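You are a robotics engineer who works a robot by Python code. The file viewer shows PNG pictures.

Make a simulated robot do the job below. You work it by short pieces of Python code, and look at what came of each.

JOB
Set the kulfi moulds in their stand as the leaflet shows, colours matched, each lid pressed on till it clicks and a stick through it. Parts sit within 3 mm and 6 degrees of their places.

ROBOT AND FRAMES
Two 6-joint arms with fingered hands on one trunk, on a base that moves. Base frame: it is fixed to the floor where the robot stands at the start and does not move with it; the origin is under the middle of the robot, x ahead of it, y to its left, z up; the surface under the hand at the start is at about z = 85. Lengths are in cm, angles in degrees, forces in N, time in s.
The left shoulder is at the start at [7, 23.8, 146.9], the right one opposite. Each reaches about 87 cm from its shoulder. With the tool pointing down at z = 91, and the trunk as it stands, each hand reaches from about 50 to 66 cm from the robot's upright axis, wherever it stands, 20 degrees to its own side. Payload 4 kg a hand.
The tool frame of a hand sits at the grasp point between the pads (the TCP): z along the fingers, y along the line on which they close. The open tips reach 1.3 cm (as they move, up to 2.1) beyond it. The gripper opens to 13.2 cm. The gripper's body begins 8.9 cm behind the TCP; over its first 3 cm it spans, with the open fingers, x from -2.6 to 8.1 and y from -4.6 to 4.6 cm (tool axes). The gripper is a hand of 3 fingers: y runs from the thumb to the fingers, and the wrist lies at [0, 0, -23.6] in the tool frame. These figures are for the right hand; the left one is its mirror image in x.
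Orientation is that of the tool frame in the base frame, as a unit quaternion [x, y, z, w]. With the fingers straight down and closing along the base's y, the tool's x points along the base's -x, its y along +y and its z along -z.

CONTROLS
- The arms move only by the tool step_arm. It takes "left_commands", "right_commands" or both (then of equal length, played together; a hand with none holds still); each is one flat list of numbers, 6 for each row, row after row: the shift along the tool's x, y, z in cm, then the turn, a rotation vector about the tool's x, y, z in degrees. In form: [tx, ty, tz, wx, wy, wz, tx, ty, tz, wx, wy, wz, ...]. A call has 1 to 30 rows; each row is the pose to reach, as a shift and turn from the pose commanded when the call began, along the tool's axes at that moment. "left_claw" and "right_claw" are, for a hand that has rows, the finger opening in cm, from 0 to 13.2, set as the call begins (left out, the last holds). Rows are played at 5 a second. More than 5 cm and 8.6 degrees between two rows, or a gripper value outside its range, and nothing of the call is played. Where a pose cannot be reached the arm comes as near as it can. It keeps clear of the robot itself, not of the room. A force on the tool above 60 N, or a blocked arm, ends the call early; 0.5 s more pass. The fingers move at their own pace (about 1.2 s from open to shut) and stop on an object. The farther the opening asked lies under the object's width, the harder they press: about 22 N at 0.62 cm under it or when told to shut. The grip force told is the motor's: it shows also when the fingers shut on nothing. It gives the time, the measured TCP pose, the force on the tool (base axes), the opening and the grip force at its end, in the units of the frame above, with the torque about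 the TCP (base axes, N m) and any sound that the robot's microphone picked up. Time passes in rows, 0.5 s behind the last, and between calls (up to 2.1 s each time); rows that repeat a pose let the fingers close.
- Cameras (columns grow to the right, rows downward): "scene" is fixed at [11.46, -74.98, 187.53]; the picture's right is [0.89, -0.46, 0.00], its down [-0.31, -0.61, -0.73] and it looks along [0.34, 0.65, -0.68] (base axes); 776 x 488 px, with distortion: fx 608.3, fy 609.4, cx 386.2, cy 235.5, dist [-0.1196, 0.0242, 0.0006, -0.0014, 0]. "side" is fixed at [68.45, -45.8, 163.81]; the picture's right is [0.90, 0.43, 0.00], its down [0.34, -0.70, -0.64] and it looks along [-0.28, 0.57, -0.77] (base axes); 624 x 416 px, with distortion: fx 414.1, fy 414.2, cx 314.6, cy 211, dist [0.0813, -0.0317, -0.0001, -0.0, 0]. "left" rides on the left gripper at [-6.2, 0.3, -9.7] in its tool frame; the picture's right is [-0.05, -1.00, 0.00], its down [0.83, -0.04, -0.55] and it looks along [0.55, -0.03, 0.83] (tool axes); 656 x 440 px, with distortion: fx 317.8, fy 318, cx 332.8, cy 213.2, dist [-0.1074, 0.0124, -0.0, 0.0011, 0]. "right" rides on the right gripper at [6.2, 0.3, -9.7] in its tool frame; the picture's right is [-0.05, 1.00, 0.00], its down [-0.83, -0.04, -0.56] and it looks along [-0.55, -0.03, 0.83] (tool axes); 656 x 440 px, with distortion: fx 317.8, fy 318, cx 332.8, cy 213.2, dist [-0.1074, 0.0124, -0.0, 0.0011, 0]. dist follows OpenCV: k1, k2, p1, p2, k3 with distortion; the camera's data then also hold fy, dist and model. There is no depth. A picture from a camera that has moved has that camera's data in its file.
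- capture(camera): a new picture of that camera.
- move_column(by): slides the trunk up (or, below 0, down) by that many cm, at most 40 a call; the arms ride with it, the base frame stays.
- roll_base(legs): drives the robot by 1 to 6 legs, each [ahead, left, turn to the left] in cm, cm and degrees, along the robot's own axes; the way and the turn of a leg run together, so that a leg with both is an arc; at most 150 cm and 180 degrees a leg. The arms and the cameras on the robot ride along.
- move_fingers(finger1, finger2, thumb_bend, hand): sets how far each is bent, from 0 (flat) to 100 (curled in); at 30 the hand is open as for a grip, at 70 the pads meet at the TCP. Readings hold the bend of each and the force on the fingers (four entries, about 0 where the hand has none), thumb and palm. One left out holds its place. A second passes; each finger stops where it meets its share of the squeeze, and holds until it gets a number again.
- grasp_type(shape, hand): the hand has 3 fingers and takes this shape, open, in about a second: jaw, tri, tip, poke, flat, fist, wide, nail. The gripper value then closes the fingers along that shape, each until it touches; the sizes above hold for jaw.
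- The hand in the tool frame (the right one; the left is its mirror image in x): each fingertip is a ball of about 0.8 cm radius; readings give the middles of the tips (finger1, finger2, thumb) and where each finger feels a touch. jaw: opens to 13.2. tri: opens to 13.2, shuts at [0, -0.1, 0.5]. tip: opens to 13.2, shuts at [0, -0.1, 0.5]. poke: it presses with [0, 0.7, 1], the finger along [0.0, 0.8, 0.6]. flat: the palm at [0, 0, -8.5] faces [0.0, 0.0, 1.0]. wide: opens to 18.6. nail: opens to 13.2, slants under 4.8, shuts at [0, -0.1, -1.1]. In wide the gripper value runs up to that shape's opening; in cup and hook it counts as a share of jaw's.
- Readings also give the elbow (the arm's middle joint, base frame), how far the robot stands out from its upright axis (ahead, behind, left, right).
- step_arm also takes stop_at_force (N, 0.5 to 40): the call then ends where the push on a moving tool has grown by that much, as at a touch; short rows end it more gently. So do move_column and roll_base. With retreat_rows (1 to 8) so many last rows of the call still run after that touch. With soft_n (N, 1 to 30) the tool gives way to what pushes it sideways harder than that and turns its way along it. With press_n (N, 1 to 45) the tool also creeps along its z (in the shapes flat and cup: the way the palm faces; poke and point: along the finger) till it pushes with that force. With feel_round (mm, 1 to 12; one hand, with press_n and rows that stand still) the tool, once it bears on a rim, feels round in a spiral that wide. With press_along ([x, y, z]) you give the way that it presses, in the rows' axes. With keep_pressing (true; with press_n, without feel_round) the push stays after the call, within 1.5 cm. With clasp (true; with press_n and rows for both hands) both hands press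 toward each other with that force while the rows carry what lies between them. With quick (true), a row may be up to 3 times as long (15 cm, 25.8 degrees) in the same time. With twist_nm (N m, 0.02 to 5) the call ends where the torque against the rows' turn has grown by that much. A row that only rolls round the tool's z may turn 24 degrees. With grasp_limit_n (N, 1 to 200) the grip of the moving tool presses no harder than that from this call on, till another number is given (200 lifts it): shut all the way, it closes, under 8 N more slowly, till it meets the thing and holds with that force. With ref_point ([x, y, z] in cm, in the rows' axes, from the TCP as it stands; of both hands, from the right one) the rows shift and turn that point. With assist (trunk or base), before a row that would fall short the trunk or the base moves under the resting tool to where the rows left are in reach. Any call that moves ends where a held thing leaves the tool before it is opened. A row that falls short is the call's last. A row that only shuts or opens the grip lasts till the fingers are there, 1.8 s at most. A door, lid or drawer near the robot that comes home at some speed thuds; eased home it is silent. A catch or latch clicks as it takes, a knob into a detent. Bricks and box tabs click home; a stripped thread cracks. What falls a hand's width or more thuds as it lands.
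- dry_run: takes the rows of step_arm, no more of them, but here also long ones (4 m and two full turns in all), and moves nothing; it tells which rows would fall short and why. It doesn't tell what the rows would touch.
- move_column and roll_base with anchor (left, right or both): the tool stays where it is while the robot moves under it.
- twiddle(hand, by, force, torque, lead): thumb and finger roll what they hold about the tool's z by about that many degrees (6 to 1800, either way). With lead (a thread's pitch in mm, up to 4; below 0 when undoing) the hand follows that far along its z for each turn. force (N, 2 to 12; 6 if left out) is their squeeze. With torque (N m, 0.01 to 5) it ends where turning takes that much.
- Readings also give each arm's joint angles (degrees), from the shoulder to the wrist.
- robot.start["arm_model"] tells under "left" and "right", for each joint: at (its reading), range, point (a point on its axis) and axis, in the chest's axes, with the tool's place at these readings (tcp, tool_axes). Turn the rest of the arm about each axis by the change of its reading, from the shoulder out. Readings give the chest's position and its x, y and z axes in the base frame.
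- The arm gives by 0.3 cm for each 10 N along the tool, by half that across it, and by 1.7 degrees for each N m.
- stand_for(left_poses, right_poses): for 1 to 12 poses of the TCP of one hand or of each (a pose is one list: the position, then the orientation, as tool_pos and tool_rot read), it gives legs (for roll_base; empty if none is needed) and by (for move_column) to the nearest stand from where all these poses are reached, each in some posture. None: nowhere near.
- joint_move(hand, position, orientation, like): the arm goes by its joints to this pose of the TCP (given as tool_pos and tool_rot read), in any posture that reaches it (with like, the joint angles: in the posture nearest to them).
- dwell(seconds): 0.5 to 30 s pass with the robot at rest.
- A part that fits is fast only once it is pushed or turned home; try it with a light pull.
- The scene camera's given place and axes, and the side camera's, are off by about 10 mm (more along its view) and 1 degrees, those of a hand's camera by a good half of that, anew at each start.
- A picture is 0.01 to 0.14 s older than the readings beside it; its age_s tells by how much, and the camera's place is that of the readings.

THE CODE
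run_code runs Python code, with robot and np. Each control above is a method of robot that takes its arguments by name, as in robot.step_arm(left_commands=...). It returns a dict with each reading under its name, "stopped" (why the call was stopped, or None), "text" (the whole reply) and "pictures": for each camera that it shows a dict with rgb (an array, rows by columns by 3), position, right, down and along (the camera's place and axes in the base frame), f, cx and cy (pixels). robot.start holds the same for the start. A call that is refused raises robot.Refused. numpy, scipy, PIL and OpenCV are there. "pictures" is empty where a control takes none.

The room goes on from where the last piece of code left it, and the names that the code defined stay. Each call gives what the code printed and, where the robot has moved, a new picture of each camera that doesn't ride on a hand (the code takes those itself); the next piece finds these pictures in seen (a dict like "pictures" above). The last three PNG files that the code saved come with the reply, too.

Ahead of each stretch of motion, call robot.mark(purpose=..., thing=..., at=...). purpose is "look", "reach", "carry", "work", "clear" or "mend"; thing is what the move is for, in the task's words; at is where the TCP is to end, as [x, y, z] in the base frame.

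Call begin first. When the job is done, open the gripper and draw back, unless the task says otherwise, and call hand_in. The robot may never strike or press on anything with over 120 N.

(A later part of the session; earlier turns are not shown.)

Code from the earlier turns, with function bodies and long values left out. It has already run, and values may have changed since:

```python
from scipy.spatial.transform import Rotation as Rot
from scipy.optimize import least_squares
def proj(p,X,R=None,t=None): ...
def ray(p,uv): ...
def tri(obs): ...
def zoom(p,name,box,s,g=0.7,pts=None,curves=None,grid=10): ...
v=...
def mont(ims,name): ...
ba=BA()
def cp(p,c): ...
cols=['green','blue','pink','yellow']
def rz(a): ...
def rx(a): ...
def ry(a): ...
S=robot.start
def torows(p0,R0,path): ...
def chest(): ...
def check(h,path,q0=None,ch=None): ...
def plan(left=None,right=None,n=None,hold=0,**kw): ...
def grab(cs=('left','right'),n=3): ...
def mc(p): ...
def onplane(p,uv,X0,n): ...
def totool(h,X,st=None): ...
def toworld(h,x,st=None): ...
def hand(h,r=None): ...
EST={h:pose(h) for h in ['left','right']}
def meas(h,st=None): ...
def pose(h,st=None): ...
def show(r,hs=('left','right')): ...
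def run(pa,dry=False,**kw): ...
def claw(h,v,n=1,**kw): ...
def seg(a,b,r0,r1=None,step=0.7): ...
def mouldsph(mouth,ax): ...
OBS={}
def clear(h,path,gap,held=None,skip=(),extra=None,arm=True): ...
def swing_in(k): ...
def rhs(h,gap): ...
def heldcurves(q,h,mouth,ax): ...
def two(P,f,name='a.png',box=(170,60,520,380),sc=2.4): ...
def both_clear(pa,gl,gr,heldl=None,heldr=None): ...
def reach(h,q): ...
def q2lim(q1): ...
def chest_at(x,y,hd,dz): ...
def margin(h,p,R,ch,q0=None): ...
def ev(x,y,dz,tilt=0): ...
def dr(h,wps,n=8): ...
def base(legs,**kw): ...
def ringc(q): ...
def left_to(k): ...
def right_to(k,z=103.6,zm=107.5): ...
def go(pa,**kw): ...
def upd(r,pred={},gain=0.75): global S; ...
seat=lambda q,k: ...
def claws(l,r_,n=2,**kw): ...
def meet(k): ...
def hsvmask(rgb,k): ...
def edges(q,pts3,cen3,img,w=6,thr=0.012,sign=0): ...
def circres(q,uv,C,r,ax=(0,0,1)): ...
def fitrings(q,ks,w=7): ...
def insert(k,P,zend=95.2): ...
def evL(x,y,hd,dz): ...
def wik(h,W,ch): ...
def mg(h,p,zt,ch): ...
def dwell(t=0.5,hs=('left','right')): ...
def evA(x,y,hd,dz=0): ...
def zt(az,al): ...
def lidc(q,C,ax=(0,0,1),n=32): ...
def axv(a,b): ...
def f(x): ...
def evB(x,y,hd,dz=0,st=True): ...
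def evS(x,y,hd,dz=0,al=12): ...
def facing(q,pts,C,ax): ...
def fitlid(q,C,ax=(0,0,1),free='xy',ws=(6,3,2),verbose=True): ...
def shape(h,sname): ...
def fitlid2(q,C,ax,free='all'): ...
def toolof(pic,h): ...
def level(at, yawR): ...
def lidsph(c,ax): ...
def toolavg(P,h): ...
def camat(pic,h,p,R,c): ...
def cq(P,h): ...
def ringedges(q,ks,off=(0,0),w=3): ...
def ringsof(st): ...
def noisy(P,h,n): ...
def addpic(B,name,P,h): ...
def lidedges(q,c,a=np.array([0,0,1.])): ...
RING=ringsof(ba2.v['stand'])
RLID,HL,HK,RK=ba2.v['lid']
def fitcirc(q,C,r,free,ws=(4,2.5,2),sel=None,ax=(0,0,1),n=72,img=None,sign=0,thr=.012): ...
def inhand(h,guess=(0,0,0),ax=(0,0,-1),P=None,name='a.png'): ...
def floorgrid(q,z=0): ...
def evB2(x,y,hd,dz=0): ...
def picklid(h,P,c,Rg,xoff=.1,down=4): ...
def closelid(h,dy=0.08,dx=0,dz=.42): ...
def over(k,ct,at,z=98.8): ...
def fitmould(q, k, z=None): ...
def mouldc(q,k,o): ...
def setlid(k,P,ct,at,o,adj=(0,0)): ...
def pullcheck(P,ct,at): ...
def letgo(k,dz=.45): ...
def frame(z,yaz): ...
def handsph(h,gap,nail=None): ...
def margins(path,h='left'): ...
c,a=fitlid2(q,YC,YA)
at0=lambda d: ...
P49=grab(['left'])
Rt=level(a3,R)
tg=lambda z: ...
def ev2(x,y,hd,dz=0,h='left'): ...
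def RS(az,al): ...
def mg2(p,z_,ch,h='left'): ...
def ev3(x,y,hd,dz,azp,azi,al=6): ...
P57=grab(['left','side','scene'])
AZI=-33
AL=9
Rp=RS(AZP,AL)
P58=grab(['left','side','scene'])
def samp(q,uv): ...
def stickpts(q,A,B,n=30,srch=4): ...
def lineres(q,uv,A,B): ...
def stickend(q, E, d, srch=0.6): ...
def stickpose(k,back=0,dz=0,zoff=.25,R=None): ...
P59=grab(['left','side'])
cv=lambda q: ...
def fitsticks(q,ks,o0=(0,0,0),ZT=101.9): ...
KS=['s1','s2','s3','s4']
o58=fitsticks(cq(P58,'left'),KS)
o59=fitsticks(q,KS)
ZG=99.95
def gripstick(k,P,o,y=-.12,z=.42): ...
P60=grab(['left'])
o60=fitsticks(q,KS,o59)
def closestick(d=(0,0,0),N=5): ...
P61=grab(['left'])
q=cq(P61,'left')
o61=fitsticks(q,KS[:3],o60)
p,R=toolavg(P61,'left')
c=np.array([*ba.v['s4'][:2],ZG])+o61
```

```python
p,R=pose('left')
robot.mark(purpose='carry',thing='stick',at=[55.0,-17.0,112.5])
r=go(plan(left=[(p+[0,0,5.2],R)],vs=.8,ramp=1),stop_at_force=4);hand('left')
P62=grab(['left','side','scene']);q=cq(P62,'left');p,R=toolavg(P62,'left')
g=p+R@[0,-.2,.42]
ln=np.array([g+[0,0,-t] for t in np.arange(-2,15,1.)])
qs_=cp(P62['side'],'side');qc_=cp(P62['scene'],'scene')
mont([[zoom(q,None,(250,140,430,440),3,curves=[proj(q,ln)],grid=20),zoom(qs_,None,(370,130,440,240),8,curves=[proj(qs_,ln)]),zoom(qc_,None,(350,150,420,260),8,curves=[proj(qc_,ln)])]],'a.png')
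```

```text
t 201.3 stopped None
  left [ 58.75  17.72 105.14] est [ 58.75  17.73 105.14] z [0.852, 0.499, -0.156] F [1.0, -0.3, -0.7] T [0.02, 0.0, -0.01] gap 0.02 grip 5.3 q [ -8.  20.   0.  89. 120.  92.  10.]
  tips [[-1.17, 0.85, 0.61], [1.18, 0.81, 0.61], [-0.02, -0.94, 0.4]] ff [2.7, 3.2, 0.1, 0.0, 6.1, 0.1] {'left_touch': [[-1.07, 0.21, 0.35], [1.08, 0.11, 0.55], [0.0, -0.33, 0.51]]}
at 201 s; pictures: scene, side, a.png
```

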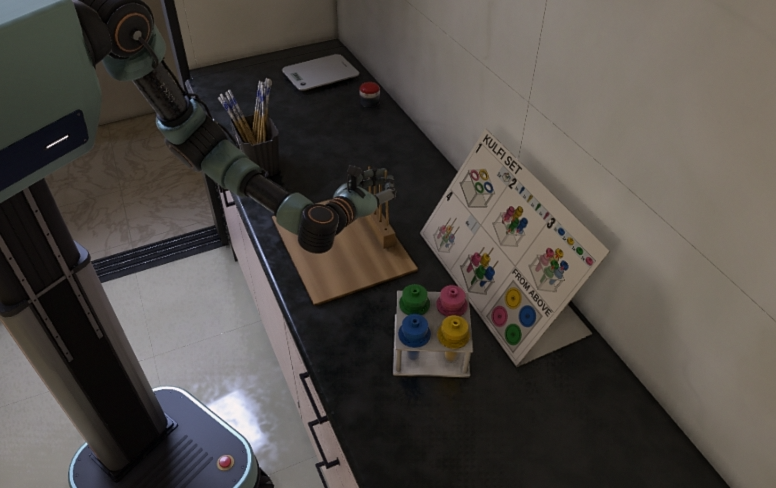

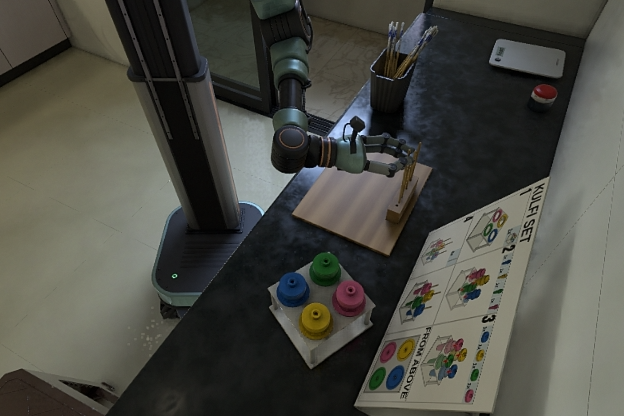

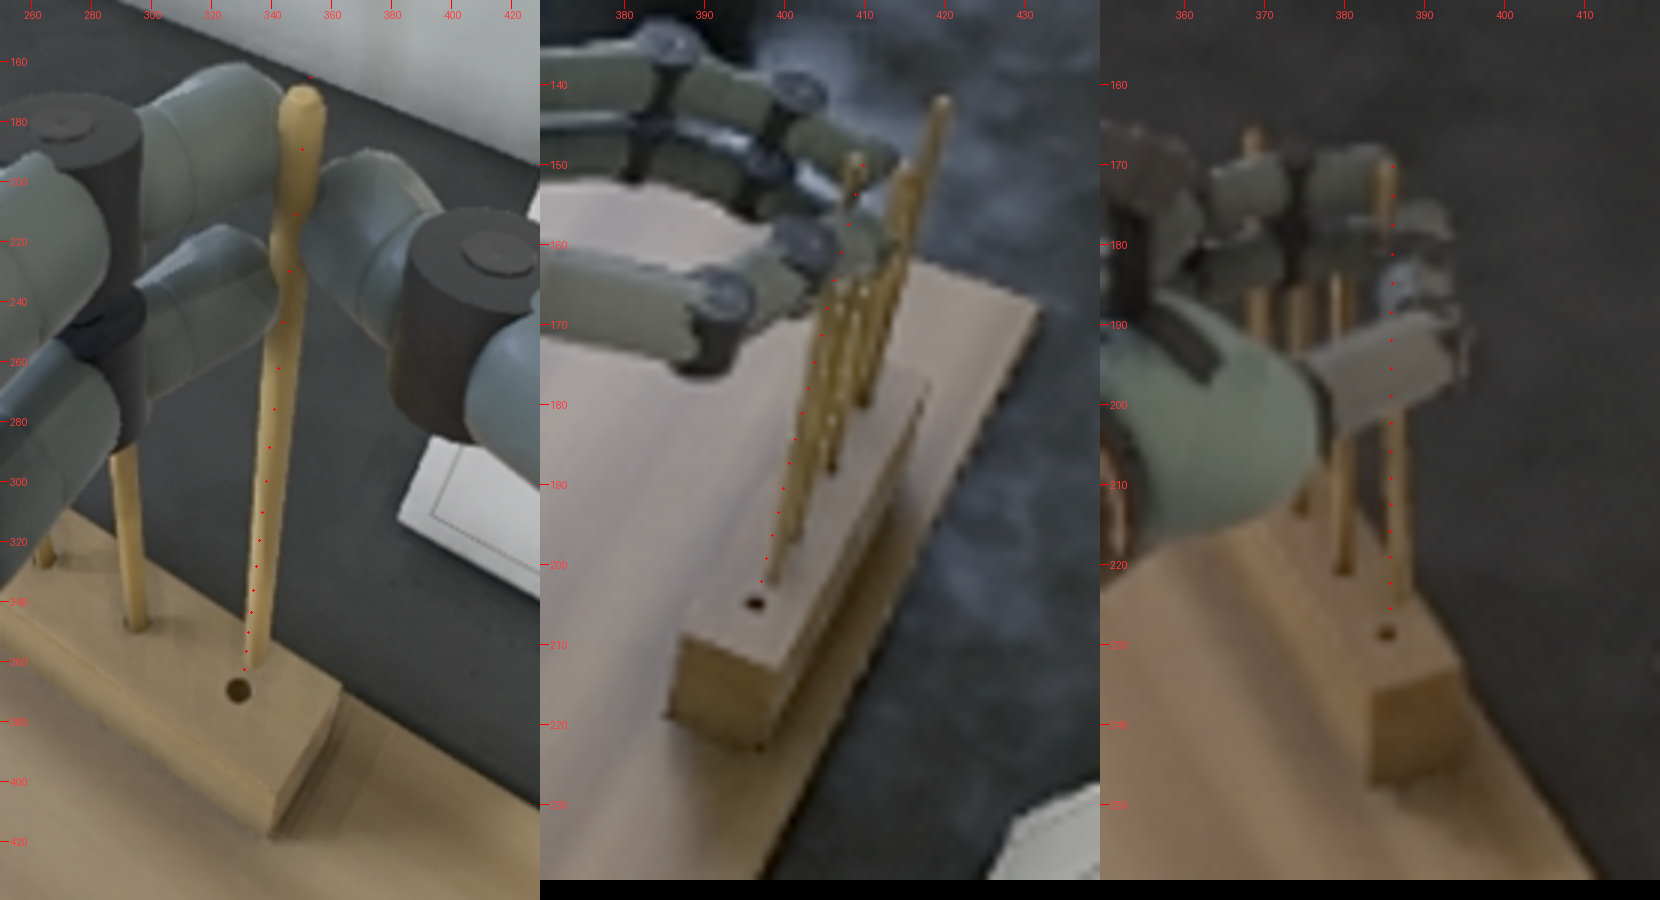

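```python
def stickhold(P,g0=(0,-.2,.42),d0=None,Lb=14.1,use=('side','scene'),fitL=False,L=None,verbose=True):
    # stick in the tool frame: g (point at the pads), d (pointing down the stick), Lb (g to tip)
    q=cq(P,'left');p,R=toolavg(P,'left');g=np.array(g0,float);d=np.array(d0 if d0 is not None else Rp.T@[0,0,-1.])
    Q={c:cp(P[c],c) for c in use if c in P};W=lambda g,d,t:p+R@(g+d*t)
    for it in range(3):
        U=stickpts(q,W(g,d,2.8),W(g,d,Lb-.8),40,srch=(7,3,2)[it]);U=U[(abs(U[:,3]-1)<.13)&(U[:,2]>.4)]
        U2=stickpts(q,W(g,d,-1.4),W(g,d,-1.0),4,srch=4);U=np.vstack([U,U2[abs(U2[:,3]-1)<.13]])
        V={c:(lambda u:u[(abs(u[:,3]-1)<.25)&(u[:,2]>.4)])(stickpts(qq,W(g,d,3.5),W(g,d,Lb-.8),25,srch=(2.5,1.5,1.2)[it])) for c,qq in Q.items()}
        def un(x):
            dd=np.array([1,x[2],x[3]]);return np.array([0,x[0],x[1]]),dd/np.linalg.norm(dd)
        def f(x):
            g,d=un(x);A,B=W(g,d,0),W(g,d,14);r=[lineres(q,U[:,:2],A,B),[(x[1]-g0[2])/.3,(x[3]-.17)/.2]]
            for i,(c,qq) in enumerate(Q.items()):
                if len(V[c])>3:r+=[lineres(qq,V[c][:,:2],A,B)-x[4+i],[x[4+i]*.5]]
            return np.concatenate(r)
        s=least_squares(f,[g[1],g[2],d[1]/d[0],d[2]/d[0],0,0],loss='cauchy',f_scale=.25);g,d=un(s.x)
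    e,t,gr=stickend(q,W(g,d,Lb),R@d,srch=.9);e2,t2,gr2=stickend(q,W(g,d,-1.85),-R@d)
    if verbose:print('  stick g',g,'d',d.round(3).tolist(),'world',(R@d).round(3).tolist(),'n',len(U),{c:len(v) for c,v in V.items()},'offs',s.x[4:].round(2),'tip at %.2f (%.1f) top at %.2f'%(Lb+t,gr,1.85+t2),e.round(1))
    return g,d,Lb+t
g,d,Lb=stickhold(P62,use=())
def upright(d,R):return level(-np.array(d),R)
Ri=RS(AZI,AL)
def overhole(k,g,d,Lb,z=98.7,off=(.1,.25)):
    Rt=upright(d,Ri);return np.array([*(RING[k]+off),z])-Rt@(g+d*Lb),Rt
OBS.pop('s4',None)
W=[(np.array([58.2,13.5,107.6]),RS(24,AL)),(np.array([56.8,2.5,113.2]),RS(-3,AL)),(np.array([55.7,-8.5,113.6]),RS(-23,AL)),overhole('yellow',g,d,14.1)]
pa=plan(left=W,vs=2.8,ws=6);print(len(pa['left']));margins(pa['left']);clear('left',pa['left'],.3,held=seg(g,g+d*14.1,.28));run(pa,dry=True)
```

```text
stick g [ 0.   -0.18  0.42] d [0.986, -0.017, 0.168] world [0.018, -0.01, -1.0] n 40 {} offs [0. 0.] tip at 14.32 (0.6) top at 1.91 [334.2 362.4]
16
  margins [15, 16, 15, 14, 13, 12, 11, 11, 11, 11, 12, 12, 13, 14, 15, 16]
  clear left zmin 90.8 {'s3': (np.float64(2.3), 0, [1.0, 1.0, 1.0]), 'block': (np.float64(0.5), 0, [14.0, -0.0, 3.0]), 'pyellow': (np.float64(2.3), 14, [14.0, -0.0, 3.0]), 'lyellow': (np.float64(0.9), 15, [14.0, -0.0, 3.0]), 'lpink': (np.float64(2.7), 12, [14.0, -0.0, 3.0])}
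  left n 16 maxerr 0.00 bad [] qmin [-10.   9.   0.  89. 115.  36. -29.] qmax [  5.  19.   0. 107. 127.  91.   9.]
['every row is in reach']
at 201 s; pictures: scene, side
```

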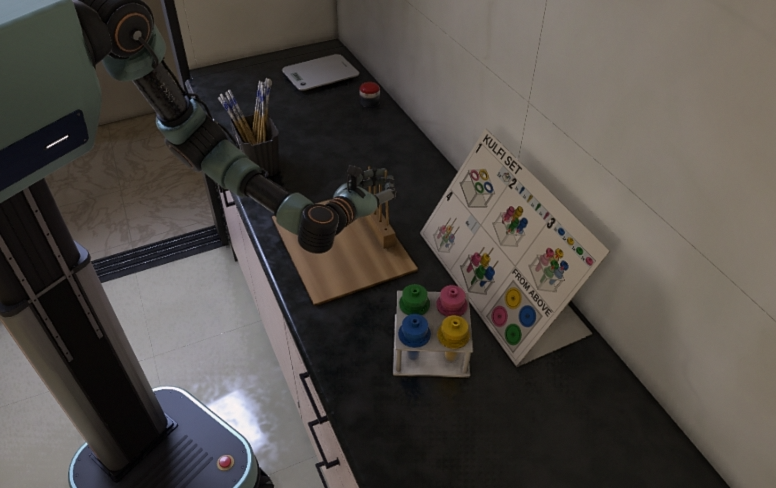

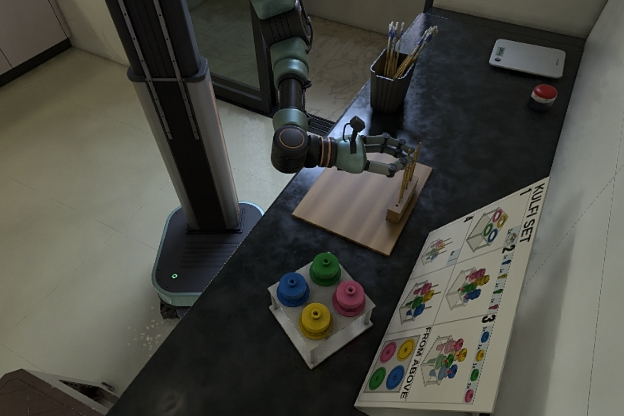

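```python
W[-1]=overhole('yellow',g,d,14.1,z=98.8)
pa=plan(left=W,vs=2.8,ws=6)
r=go(pa);hand('left')
P63=grab(['left','side','scene']);g,d,Lb_=stickhold(P63,g,d)
q=cq(P63,'left');p,R=toolavg(P63,'left')
c_,a_=fitlid2(q,np.array([*(RING['yellow']+[.1,.2]),95.35]),np.array([0,0,1.]))
def showstick(P,g,d,Lb,k,c_,a_):
    q=cq(P,'left');p,R=toolavg(P,'left');ln=np.array([p+R@(g+d*t) for t in Lb-np.arange(0,16.1,1.)])
    ims=[];u,v=proj(q,(c_+[0,0,2.2])[None])[0].astype(int)
    ims.append(zoom(q,None,(u-50,max(v-70,0),u+50,min(v+50,440)),7.5,curves=[proj(q,ln)]+lidc(q,c_,a_),grid=20))
    for c in('side','scene'):
        if c in P:
            qq=cp(P[c],c);u,v=proj(qq,(c_+[0,0,2.2])[None])[0].astype(int)
            ims.append(zoom(qq,None,(u-25,v-70,u+25,v+20),10,curves=[proj(qq,ln)]+lidc(qq,c_,a_)))
    mont([ims],'a.png');print('  tip',p+R@(g+d*Lb),'hole',c_+a_*HK)
showstick(P63,g,d,14.1,'yellow',c_,a_)
```

```text
t 205.0 stopped None
  left [ 55.01 -16.92 112.91] est [ 55.03 -16.89 112.93] z [0.827, -0.536, -0.167] F [1.1, -1.2, -0.8] T [0.04, 0.02, 0.02] gap 0.02 grip 4.5 q [  4.   9.   0.  94. 127.  36. -29.]
  tips [[-1.22, 0.3, 0.43], [1.17, 0.59, 0.64], [-0.07, -0.69, 0.28]] ff [0.0, 3.9, 0.0, 0.0, 4.6, 0.1] {'left_touch': [None, [0.81, 0.24, 0.53], [0.31, -0.16, 0.34]]}
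  stick g [ 0.   -0.3  -0.01] d [0.988, -0.043, 0.147] world [-0.032, -0.012, -0.999] n 5 {'side': 25, 'scene': 14} offs [-0.35  0.03] tip at 14.52 (1.8) top at 1.99 [341.5 373.7]
  lid [ 55.16 -17.33  95.32] [-0.007, -0.007, 1.0] n 119 med 0.18
  tip [ 54.43 -17.29  98.81] hole [ 55.15 -17.35  97.5 ]
at 205 s; pictures: scene, side, a.png
```

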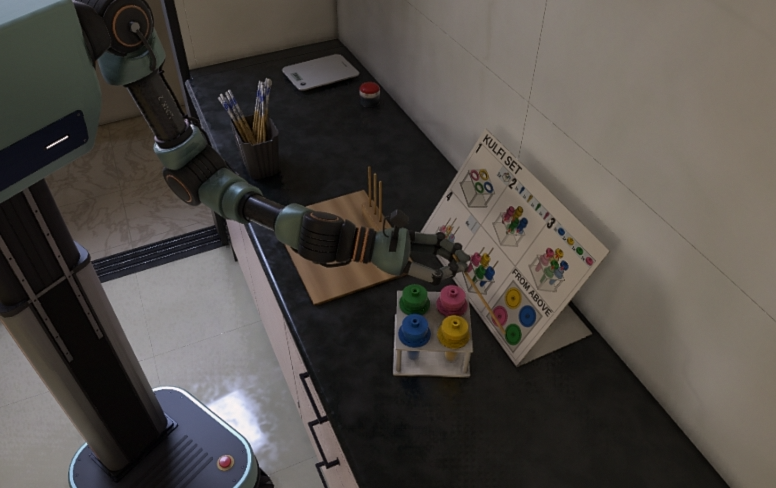

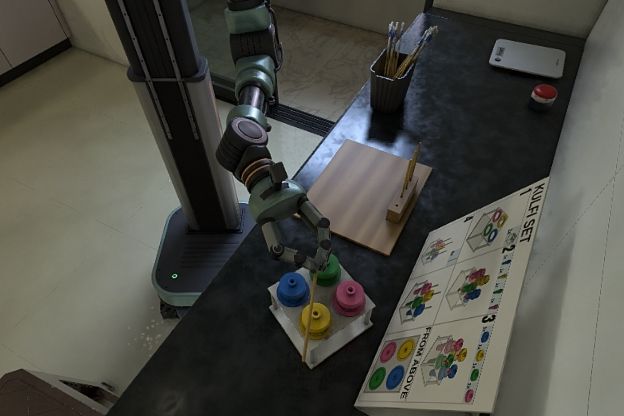

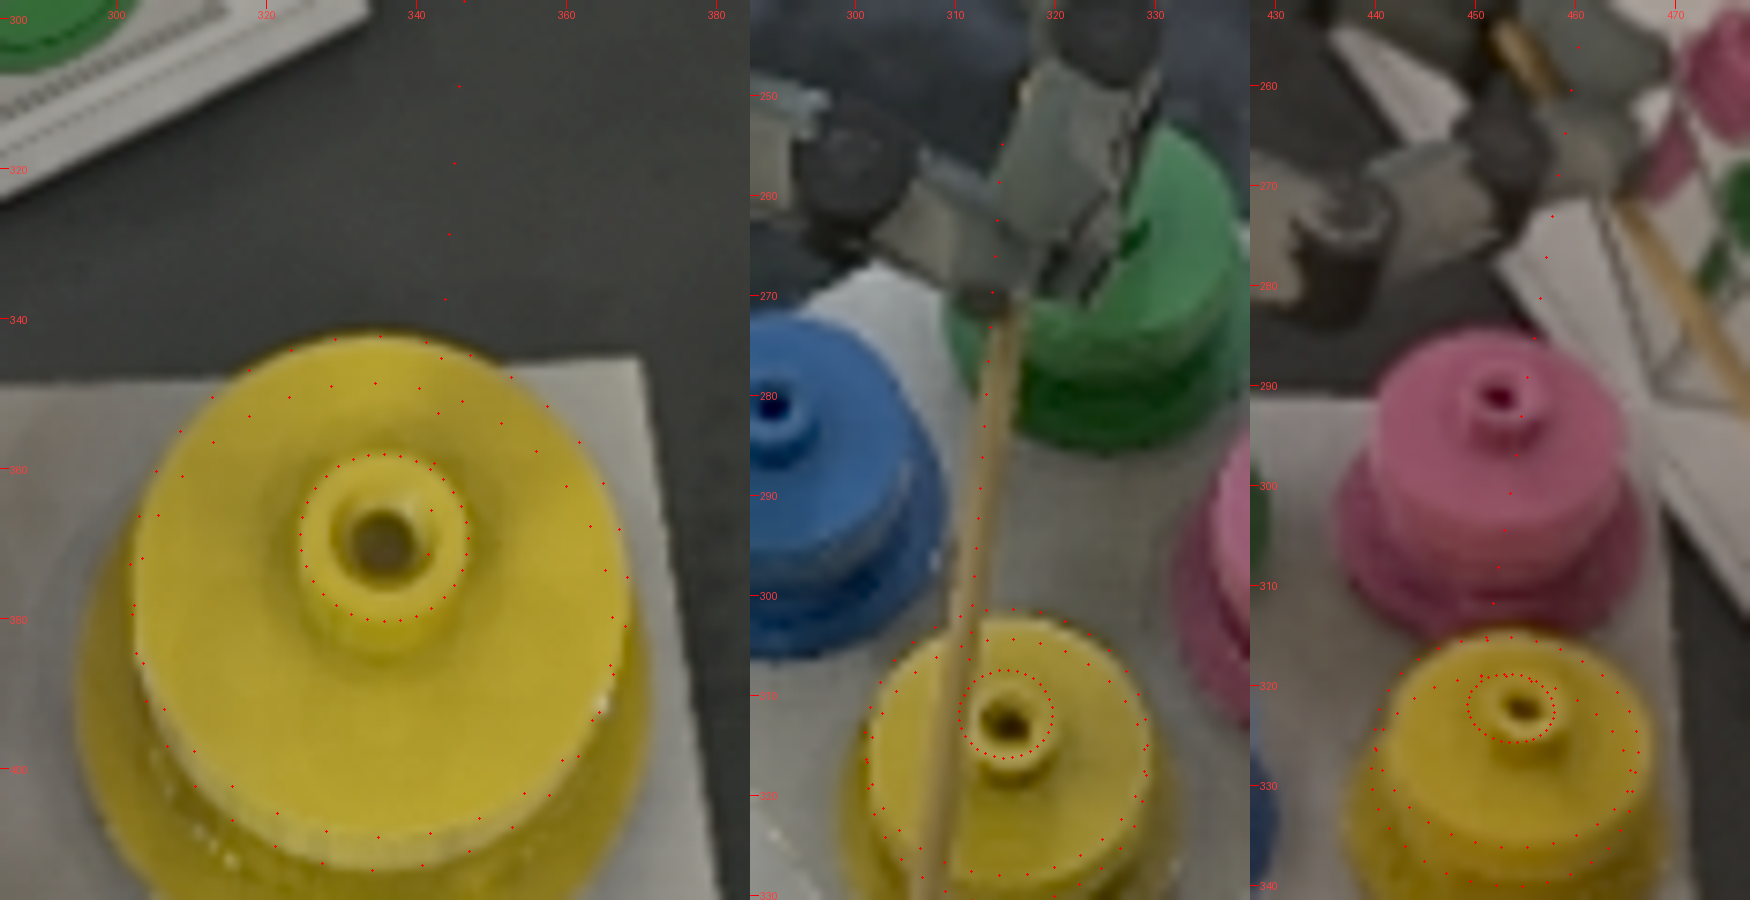

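```python
q=cq(P63,'left');qs_=cp(P63['side'],'side');qc_=cp(P63['scene'],'scene')
mont([[zoom(q,None,(200,80,480,400),3,grid=20),zoom(qs_,None,(270,230,360,380),6.4)],[zoom(qc_,None,(410,225,520,345),5)]],'a.png')
print(S['text'])
```

```text
t: 205.0
left_tool_pos: [55.01, -16.92, 112.91]
left_tool_rot: [0.223, 0.731, -0.178, 0.621]
left_ft_force: [1.1, -1.2, -0.8]
left_ft_torque: [0.04, 0.02, 0.02]
left_finger_gap: 0.02
left_grasp_force: 4.5
left_shape: jaw
left_bend: [72.0, 71.0, 71.0]
left_finger forces: [0.0, 3.9, 0.0, 0.0, 4.6, 0.1]
left_fingertips: [[-1.22, 0.3, 0.43], [1.17, 0.59, 0.64], [-0.07, -0.69, 0.28]]
left_touch: [-, [0.81, 0.24, 0.53], [0.31, -0.16, 0.34]]
left_joint angles: [4.2, 8.6, 0.0, 93.9, 127.3, 35.9, -29.1]
left_elbow: [21.45, 24.73, 115.34]
right_tool_pos: [-21.97, -37.01, 101.97]
right_tool_rot: [0.526, 0.847, -0.034, 0.059]
right_ft_force: [0.8, 0.0, 0.8]
right_ft_torque: [-0.04, 0.0, -0.01]
right_finger_gap: 5.91
right_grasp_force: 0.1
right_shape: nail
right_bend: [54.0, 53.0, 42.0]
right_finger forces: [0.0, 0.1, 0.0, 0.0, 0.0, 0.1]
right_fingertips: [[1.18, 3.84, -0.31], [-1.25, 3.84, -0.33], [0.03, -3.8, -0.4]]
right_joint angles: [7.6, 27.5, 0.0, 100.2, 28.0, -98.7, -85.3]
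right_elbow: [-38.5, -6.47, 119.08]
left joints allow a turn about the tool's z of: [140.0, -200.0]
trunk travel left (down, up): [-91.4, 2.6]
robot x, y, heading: [-9.99, 22.83, -63.7]
stands out: [66.2, 26.7, 43.3, 45.3]
chest position: [-9.57, 22.38, 146.84]
chest axes: [[0.4417, -0.8972, -0.0021], [0.8972, 0.4417, 0.0003], [0.0006, -0.002, 1.0]]
at 205 s; pictures: a.png
```

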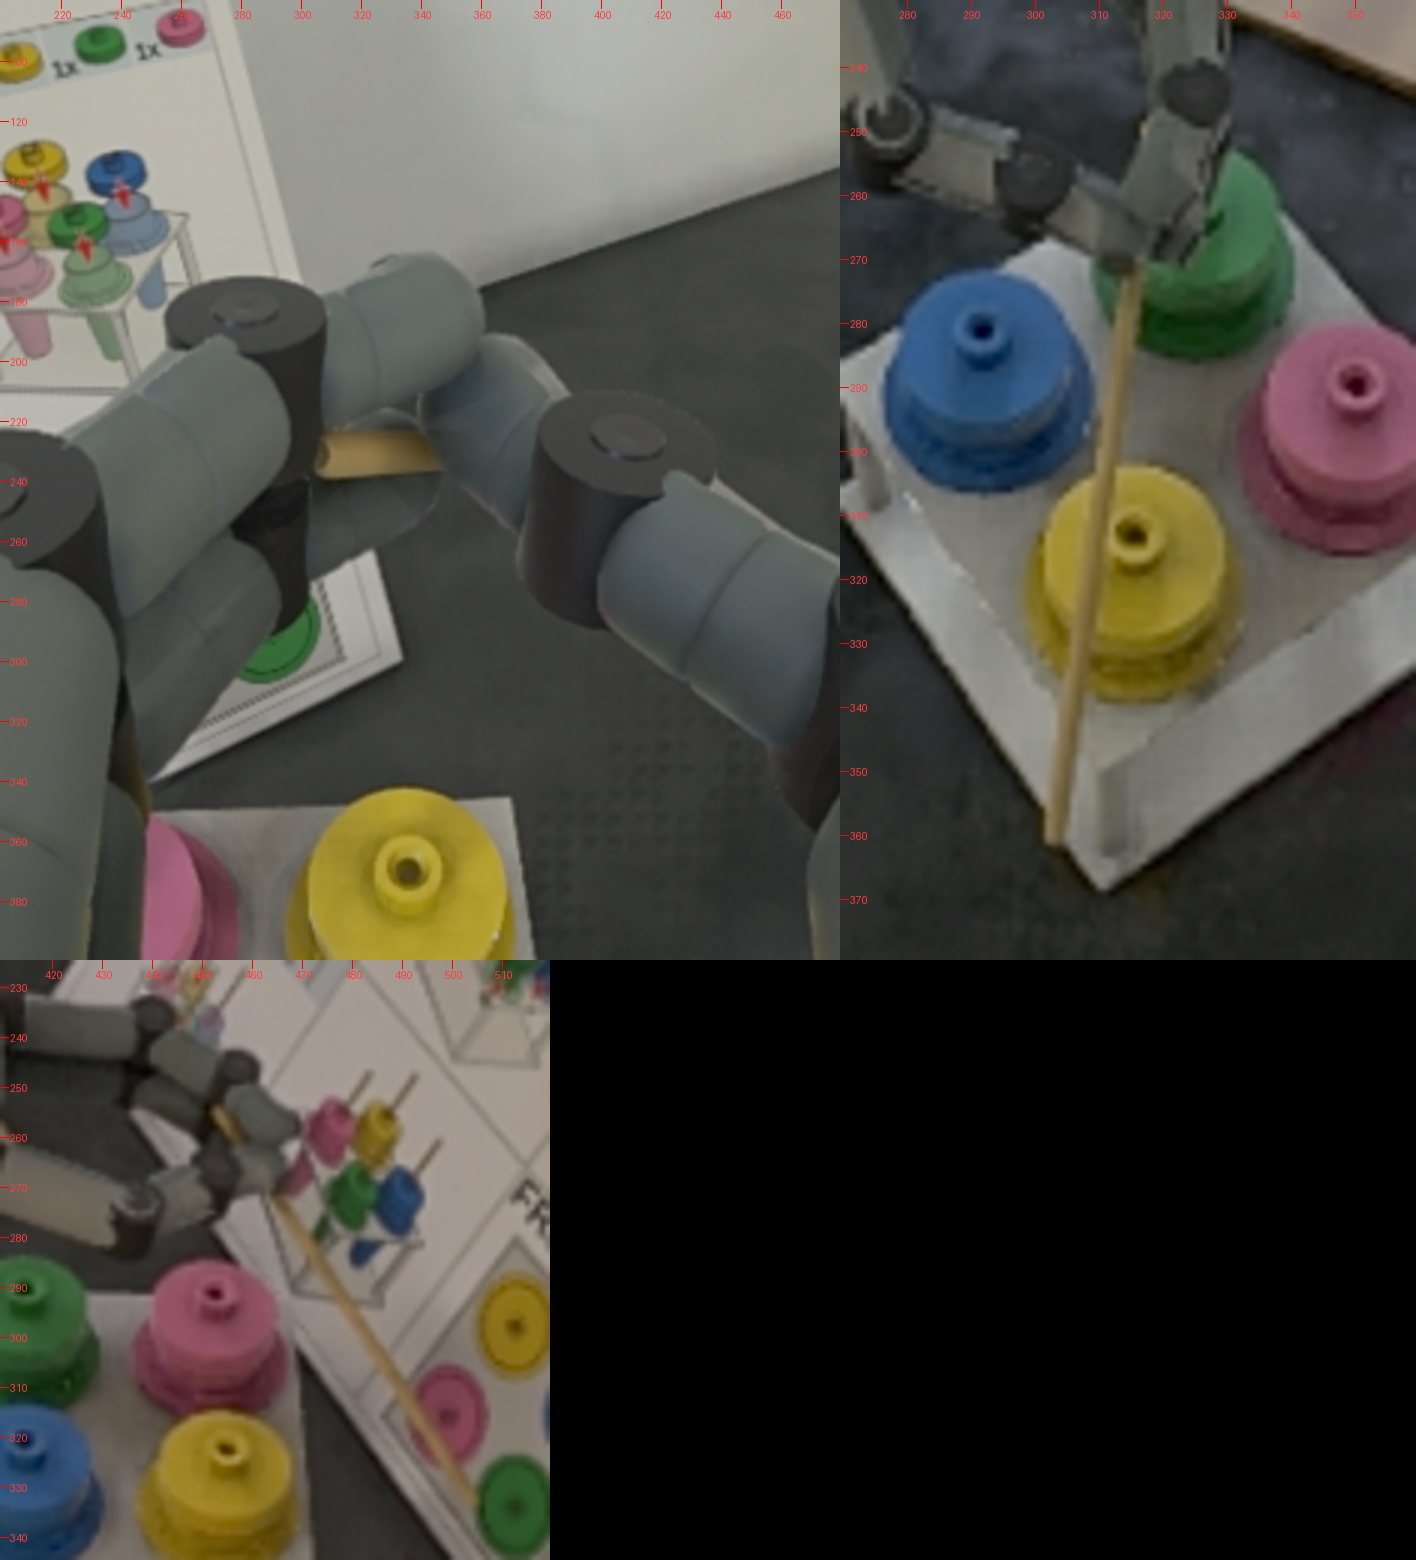

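```python
p,R=toolavg(P63,'left')
def tri2(L):
    A=np.zeros((3,3));b=np.zeros(3)
    for qq,uv in L:
        r=ray(qq,uv)[0];M=np.eye(3)-np.outer(r,r);A+=M;b+=M@qq['position']
    return np.linalg.solve(A,b)
tip=tri2([(qs_,(303,361.5)),(qc_,(505,334))]);top=tri2([(qs_,(317,249.5)),(qc_,(452.5,254)),(q,(306,232))])
print(tip,top,np.linalg.norm(tip-top));dd=(tip-top)/np.linalg.norm(tip-top)
print('tool top',(top-p)@R,'tip',(tip-p)@R,'dir',dd@R,'world',dd)
mont([[zoom(cq(P49,'left'),None,(170,150,500,290),4,g=.55,grid=20)],[zoom(cq(P59,'left'),None,(240,150,440,270),6.6,g=.55,grid=20)]],'a.png')
Q=grab(['right']);zoom(Q['right'],'b.png',(160,140,500,290),4,g=.5,grid=20)
```

```text
[ 58.2  -27.78 104.35] [ 54.59 -15.23 113.59] 16.0003787250431
tool top [-0.44  1.15 -1.38] tip [ 6.89 -7.56  9.87] dir [ 0.46 -0.54  0.7 ] world [ 0.23 -0.78 -0.58]
at 205 s; pictures: a.png, b.png
```

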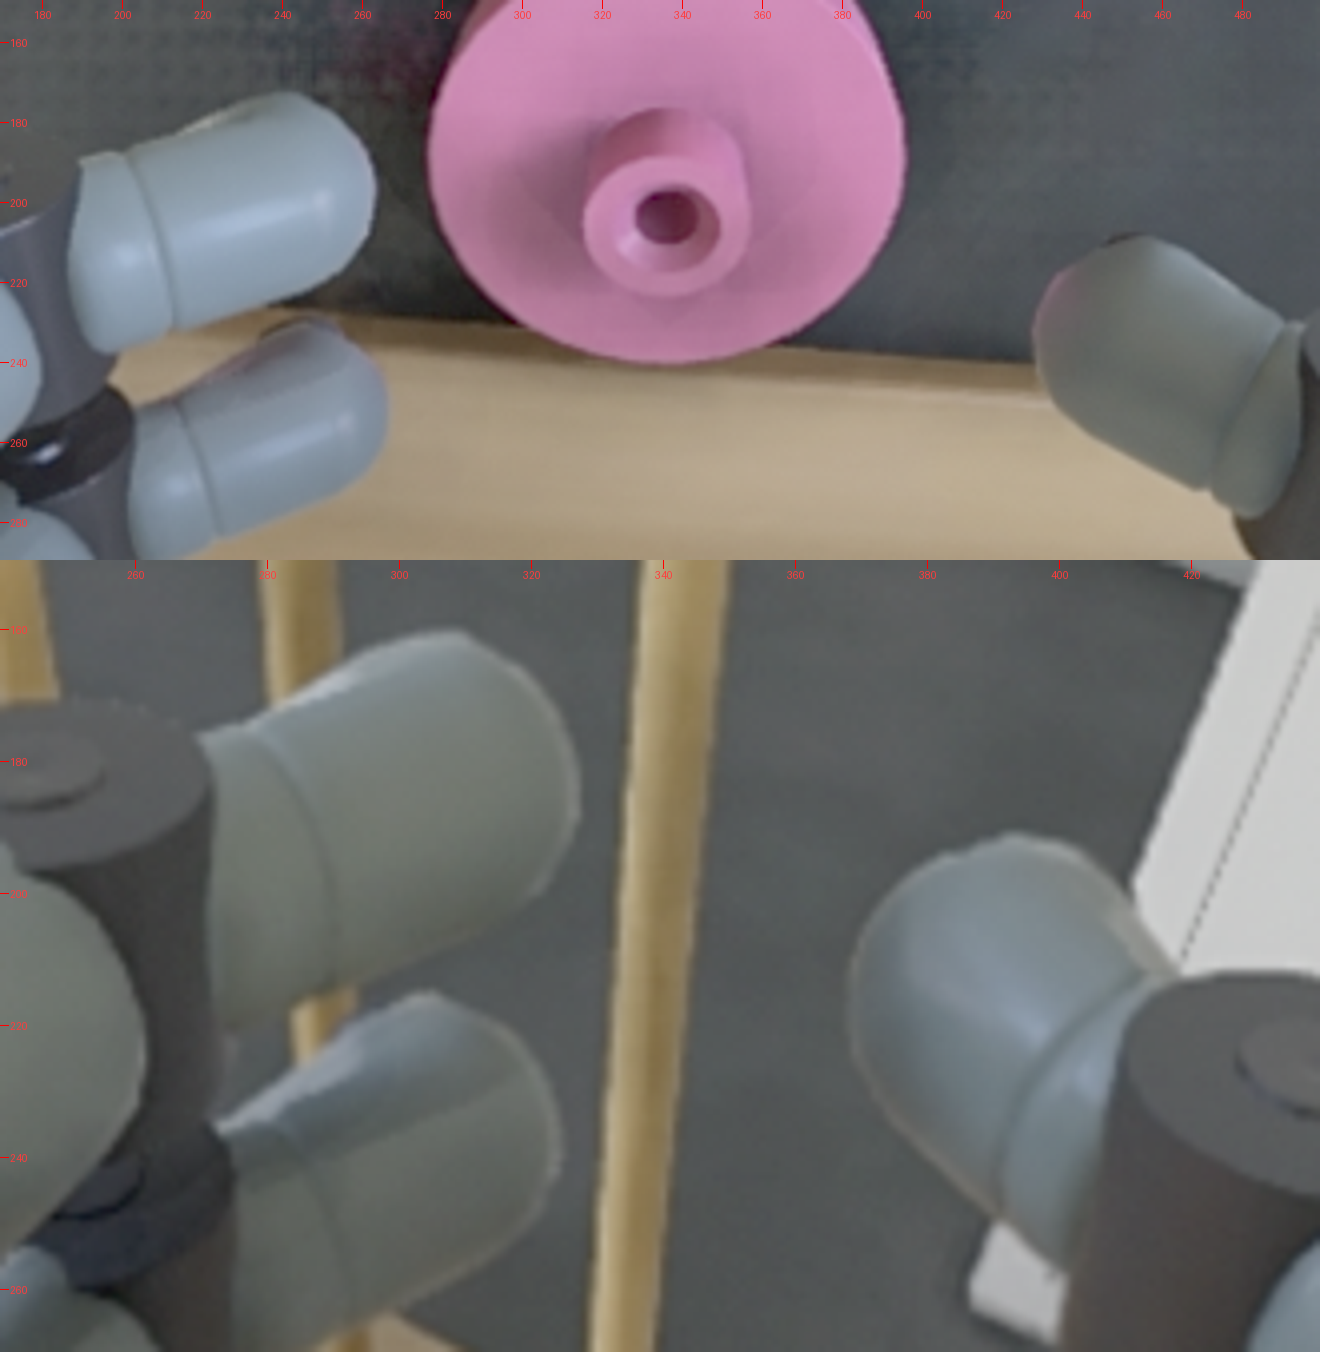

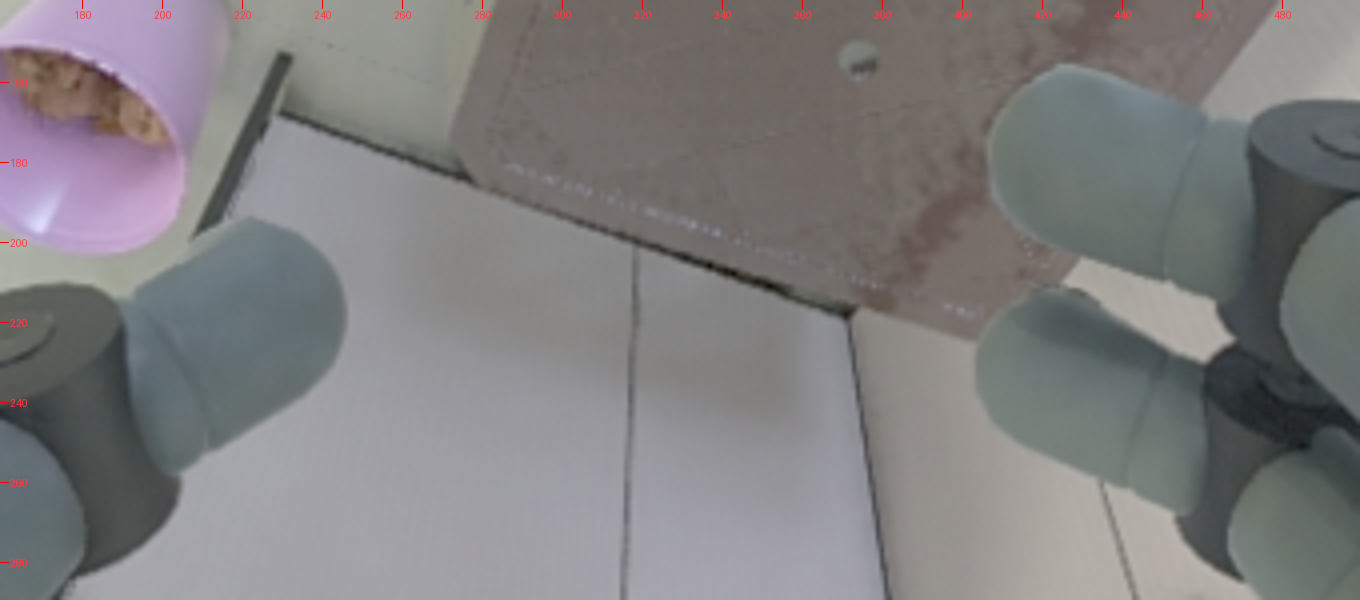

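```python
def line2(P,A,B,t0=.2,t1=.95,cams=('side','scene')):
    # 3D line through the stick from the fixed cameras; A near the top, B near the tip
    Q={c:cp(P[c],c) for c in cams};A=np.array(A,float);B=np.array(B,float)
    for it in range(3):
        V={c:(lambda u:u[(abs(u[:,3]-1)<.25)&(u[:,2]>.35)])(stickpts(qq,A+(B-A)*t0,A+(B-A)*t1,40,srch=(3,1.5,1.0)[it])) for c,qq in Q.items()}
        dd=(B-A)/np.linalg.norm(B-A);e1=np.cross(dd,[1,0,0]);e1/=np.linalg.norm(e1);e2=np.cross(dd,e1);E=np.array([e1,e2])
        s=least_squares(lambda x:np.concatenate([lineres(Q[c],V[c][:,:2],A+x[:2]@E,B+x[2:]@E) for c in Q]+[x*.05]),np.zeros(4),loss='cauchy',f_scale=.15)
        A,B=A+s.x[:2]@E,B+s.x[2:]@E
    dd=(B-A)/np.linalg.norm(B-A);ts={c:np.round(stickend(qq,B,dd,.9)[1:],2).tolist() for c,qq in Q.items()}
    print('  line2 A',A,'B',B,'dir',dd.round(3).tolist(),{c:len(v) for c,v in V.items()},'med %.2f'%np.median(abs(s.fun)),'ends',ts)
    return A,B,dd
def hole2(P,k,cams=('side','scene')):
    L=[]
    for c in cams:
        qq=cp(P[c],c);u=proj(qq,np.array([[*(RING[k]+[.1,.15]),97.2]]))[0]
        im=np.sqrt(qq['rgb'].astype(float)).max(2)
        for it in range(3):
            yy,xx=np.mgrid[int(u[1])-4:int(u[1])+6,int(u[0])-4:int(u[0])+6];rr=np.hypot(xx-u[0],yy-u[1]);v=im[yy,xx]
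            m=rr<3.2;th=.5*v[m].min()+.5*np.percentile(v[m],75);w=np.clip(th-v,0,None)*m;u=np.array([(w*xx).sum(),(w*yy).sum()])/w.sum()
        L.append((qq,u))
    X,e=tri(L);return X,e
A,B,dd=line2(P63,top,tip,.3,.95)
HOLE={}
for k in cols:
    HOLE[k]=hole2(P57,k)[0] if k!='pink' else hole2(P63,k)[0];print(k,hole2(P57,k),hole2(P63,k) if k!='green' else '',hole2(P59,k))
    HOLE[k]=hole2(P59,k)[0]
dt=dd@R;tipt=(B-p)@R;print(dt,tipt)
Rt=level(-dt,R);print(Rt[:,2])
a=R@dt;v=np.cross(a,[0,0,-1]);Rt=Rot.from_rotvec(v/np.linalg.norm(v)*np.arccos(-a[2])).as_matrix()@R
for yaw in(-30,-15,0,15):
    R2=rz(yaw)@Rt;tg=lambda z:(np.array([*HOLE['yellow'][:2],z])-R2@tipt,R2)
    path=plan(left=[tg(99.1)],vs=2,ws=6)['left'];print(yaw,R2[:,2],len(path));path+=[tg(z) for z in(96,93,90,86.4)];margins(path);check('left',path)
```

```text
line2 A [ 54.73 -15.44 113.93] B [ 58.21 -27.77 104.34] dir [0.218, -0.771, -0.599] {'side': 40, 'scene': 40} med 0.17 ends {'side': [-0.02, 3.86], 'scene': [0.03, 2.26]}
Traceback (most recent call last):
  File "code118", line 26, in <module>
    HOLE[k]=hole2(P57,k)[0] if k!='pink' else hole2(P63,k)[0];print(k,hole2(P57,k),hole2(P63,k) if k!='green' else '',hole2(P59,k))
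                                                                                                                      ~~~~~^^^^^^^
  File "code118", line 16, in hole2
    qq=cp(P[c],c);u=proj(qq,np.array([[*(RING[k]+[.1,.15]),97.2]]))[0]
          ~^^^
KeyError: 'scene'
at 205 s; pictures: none, as the robot has not moved
```

```python
for k in cols:
    print(k,hole2(P58,k),hole2(P62,k)[0],hole2(P63,k)[0] if k!='green' else '')
    HOLE[k]=(hole2(P58,k)[0]+hole2(P62,k)[0])/2
dt=dd@R;tipt=(B-p)@R;print(dt,tipt)
a=R@dt;v=np.cross(a,[0,0,-1]);Rt=Rot.from_rotvec(v/np.linalg.norm(v)*np.arccos(-a[2])).as_matrix()@R
for yaw in(-30,-15,0,15):
    R2=rz(yaw)@Rt;tg=lambda z:(np.array([*HOLE['yellow'][:2],z])-R2@tipt,R2)
    path=plan(left=[tg(99.1)],vs=2,ws=6)['left'];print(yaw,R2[:,2],len(path));path+=[tg(z) for z in(96,93,90,86.4)];margins(path);check('left',path)
```

```text
green (array([52.49, -7.24, 97.5 ]), [array([-0.,  0.]), array([-0., -0.])]) [52.49 -7.24 97.49] 
blue (array([ 48.83, -13.84,  97.63]), [array([ 0. , -0.2]), array([0.1, 0.2])]) [ 48.83 -13.82  97.6 ] [ 48.83 -13.82  97.64]
pink (array([ 58.94, -10.81,  97.47]), [array([ 0. , -0.2]), array([0.1, 0.2])]) [ 58.95 -10.81  97.46] [ 58.95 -10.81  97.48]
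yellow (array([ 55.3 , -17.51,  97.5 ]), [array([ 0. , -0.1]), array([0.1, 0.1])]) [ 55.31 -17.54  97.55] [ 55.31 -17.52  97.54]
[ 0.48 -0.54  0.69] [ 6.9  -7.54  9.88]
-30 [ 0.56 -0.46 -0.69] 13
  margins [15, 15, 14, 14, 14, 13, 13, 13, 13, 14, 14, 14, 14, 16, 17, 18, 20]
  left n 17 maxerr 2.52 bad [6, 7, 8, 9, 10, 11, 12, 13, 14, 15, 16] qmin [   4.    9.    0.   78.  130.   36. -111.] qmax [ 19.  16.   0. 100. 164.  72. -33.]
-15 [ 0.66 -0.3  -0.69] 12
  margins [15, 15, 14, 14, 14, 14, 14, 14, 15, 15, 16, 16, 17, 18, 19, 18]
  left n 16 maxerr 0.00 bad [] qmin [   5.    8.    0.   75.  130.   37. -102.] qmax [ 22.  12.   0.  98. 163.  78. -33.]
0 [ 0.71 -0.12 -0.69] 11
  margins [15, 15, 15, 14, 15, 15, 15, 16, 17, 17, 18, 17, 16, 16, 15]
  left n 15 maxerr 0.00 bad [] qmin [  5.   4.   0.  66. 130.  37. -90.] qmax [ 28.   9.   0.  97. 151.  83. -33.]
15 [ 0.72  0.07 -0.69] 12
  margins [15, 15, 15, 15, 15, 15, 14, 14, 15, 16, 16, 17, 16, 15, 13, 10]
  left n 16 maxerr 0.00 bad [] qmin [  5.   1.   0.  52. 130.  38. -76.] qmax [ 35.   8.   0.  95. 143.  88. -33.]
at 205 s; pictures: none, as the robot has not moved
```

```python
EST['left']=(p,R)
tg=lambda z:(np.array([*HOLE['yellow'][:2],z])-Rt@tipt,Rt)
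pa=plan(left=[tg(98.8)],vs=2,ws=6.5)
print([round((a_+b_@tipt)[2],1) for a_,b_ in pa['left']])
robot.mark(purpose='mend',thing='stick',at=tg(98.8)[0].tolist())
r=go(pa);hand('left')
P64=grab(['left','side','scene']);p,R=toolavg(P64,'left')
B0=p+R@tipt;A0=B0-16*R@dt
def show2(P,A,B,k,name='a.png'):
    ims=[];ln=np.array([A+(B-A)*u for u in np.linspace(0,1,9)]+[HOLE[k]])
    if 'left' in P:qq=cq(P,'left');ims.append(zoom(qq,None,(230,120,530,440),2.6,curves=[proj(qq,ln)],grid=50))
    for c in('side','scene'):
        qq=cp(P[c],c);u,v=proj(qq,HOLE[k][None])[0].astype(int)
        ims.append(zoom(qq,None,(u-28,v-90,u+28,v+20),8.5,curves=[proj(qq,ln)]))
    mont([ims],name)
try:A,B,dd=line2(P64,A0,B0,.3,.9)
except Exception as e:print(e);A,B=A0,B0
print('pred',A0,B0,'hole',HOLE['yellow'])
show2(P64,A,B,'yellow')
```

```text
[np.float64(104.0), np.float64(103.2), np.float64(102.2), np.float64(101.3), np.float64(100.6), np.float64(99.9), np.float64(99.4), np.float64(99.1), np.float64(98.9), np.float64(98.8), np.float64(98.8)]
t 207.8 stopped None
  left [ 55.36 -17.47 112.96] est [ 55.33 -17.51 112.97] z [0.711, -0.118, -0.693] F [-0.3, -0.7, -1.1] T [0.02, 0.0, 0.01] gap 0.02 grip 4.9 q [ 27.   5.   0.  86. 148.  83. -90.]
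  tips [[-1.22, 0.3, 0.43], [1.17, 0.59, 0.64], [-0.07, -0.69, 0.28]] ff [0.0, 4.0, 0.1, 0.0, 4.8, 0.0] {'left_touch': [None, [0.8, 0.2, 0.52], [0.34, -0.2, 0.33]]}
  line2 A [ 55.37 -17.3  114.75] B [ 55.56 -17.18  98.75] dir [0.012, 0.007, -1.0] {'side': 40, 'scene': 37} med 0.19 ends {'side': [0.84, 1.47], 'scene': [0.89, 1.09]}
pred [ 55.45 -17.38 114.75] [ 55.47 -17.31  98.75] hole [ 55.31 -17.53  97.53]
at 208 s; pictures: scene, side, a.png
```

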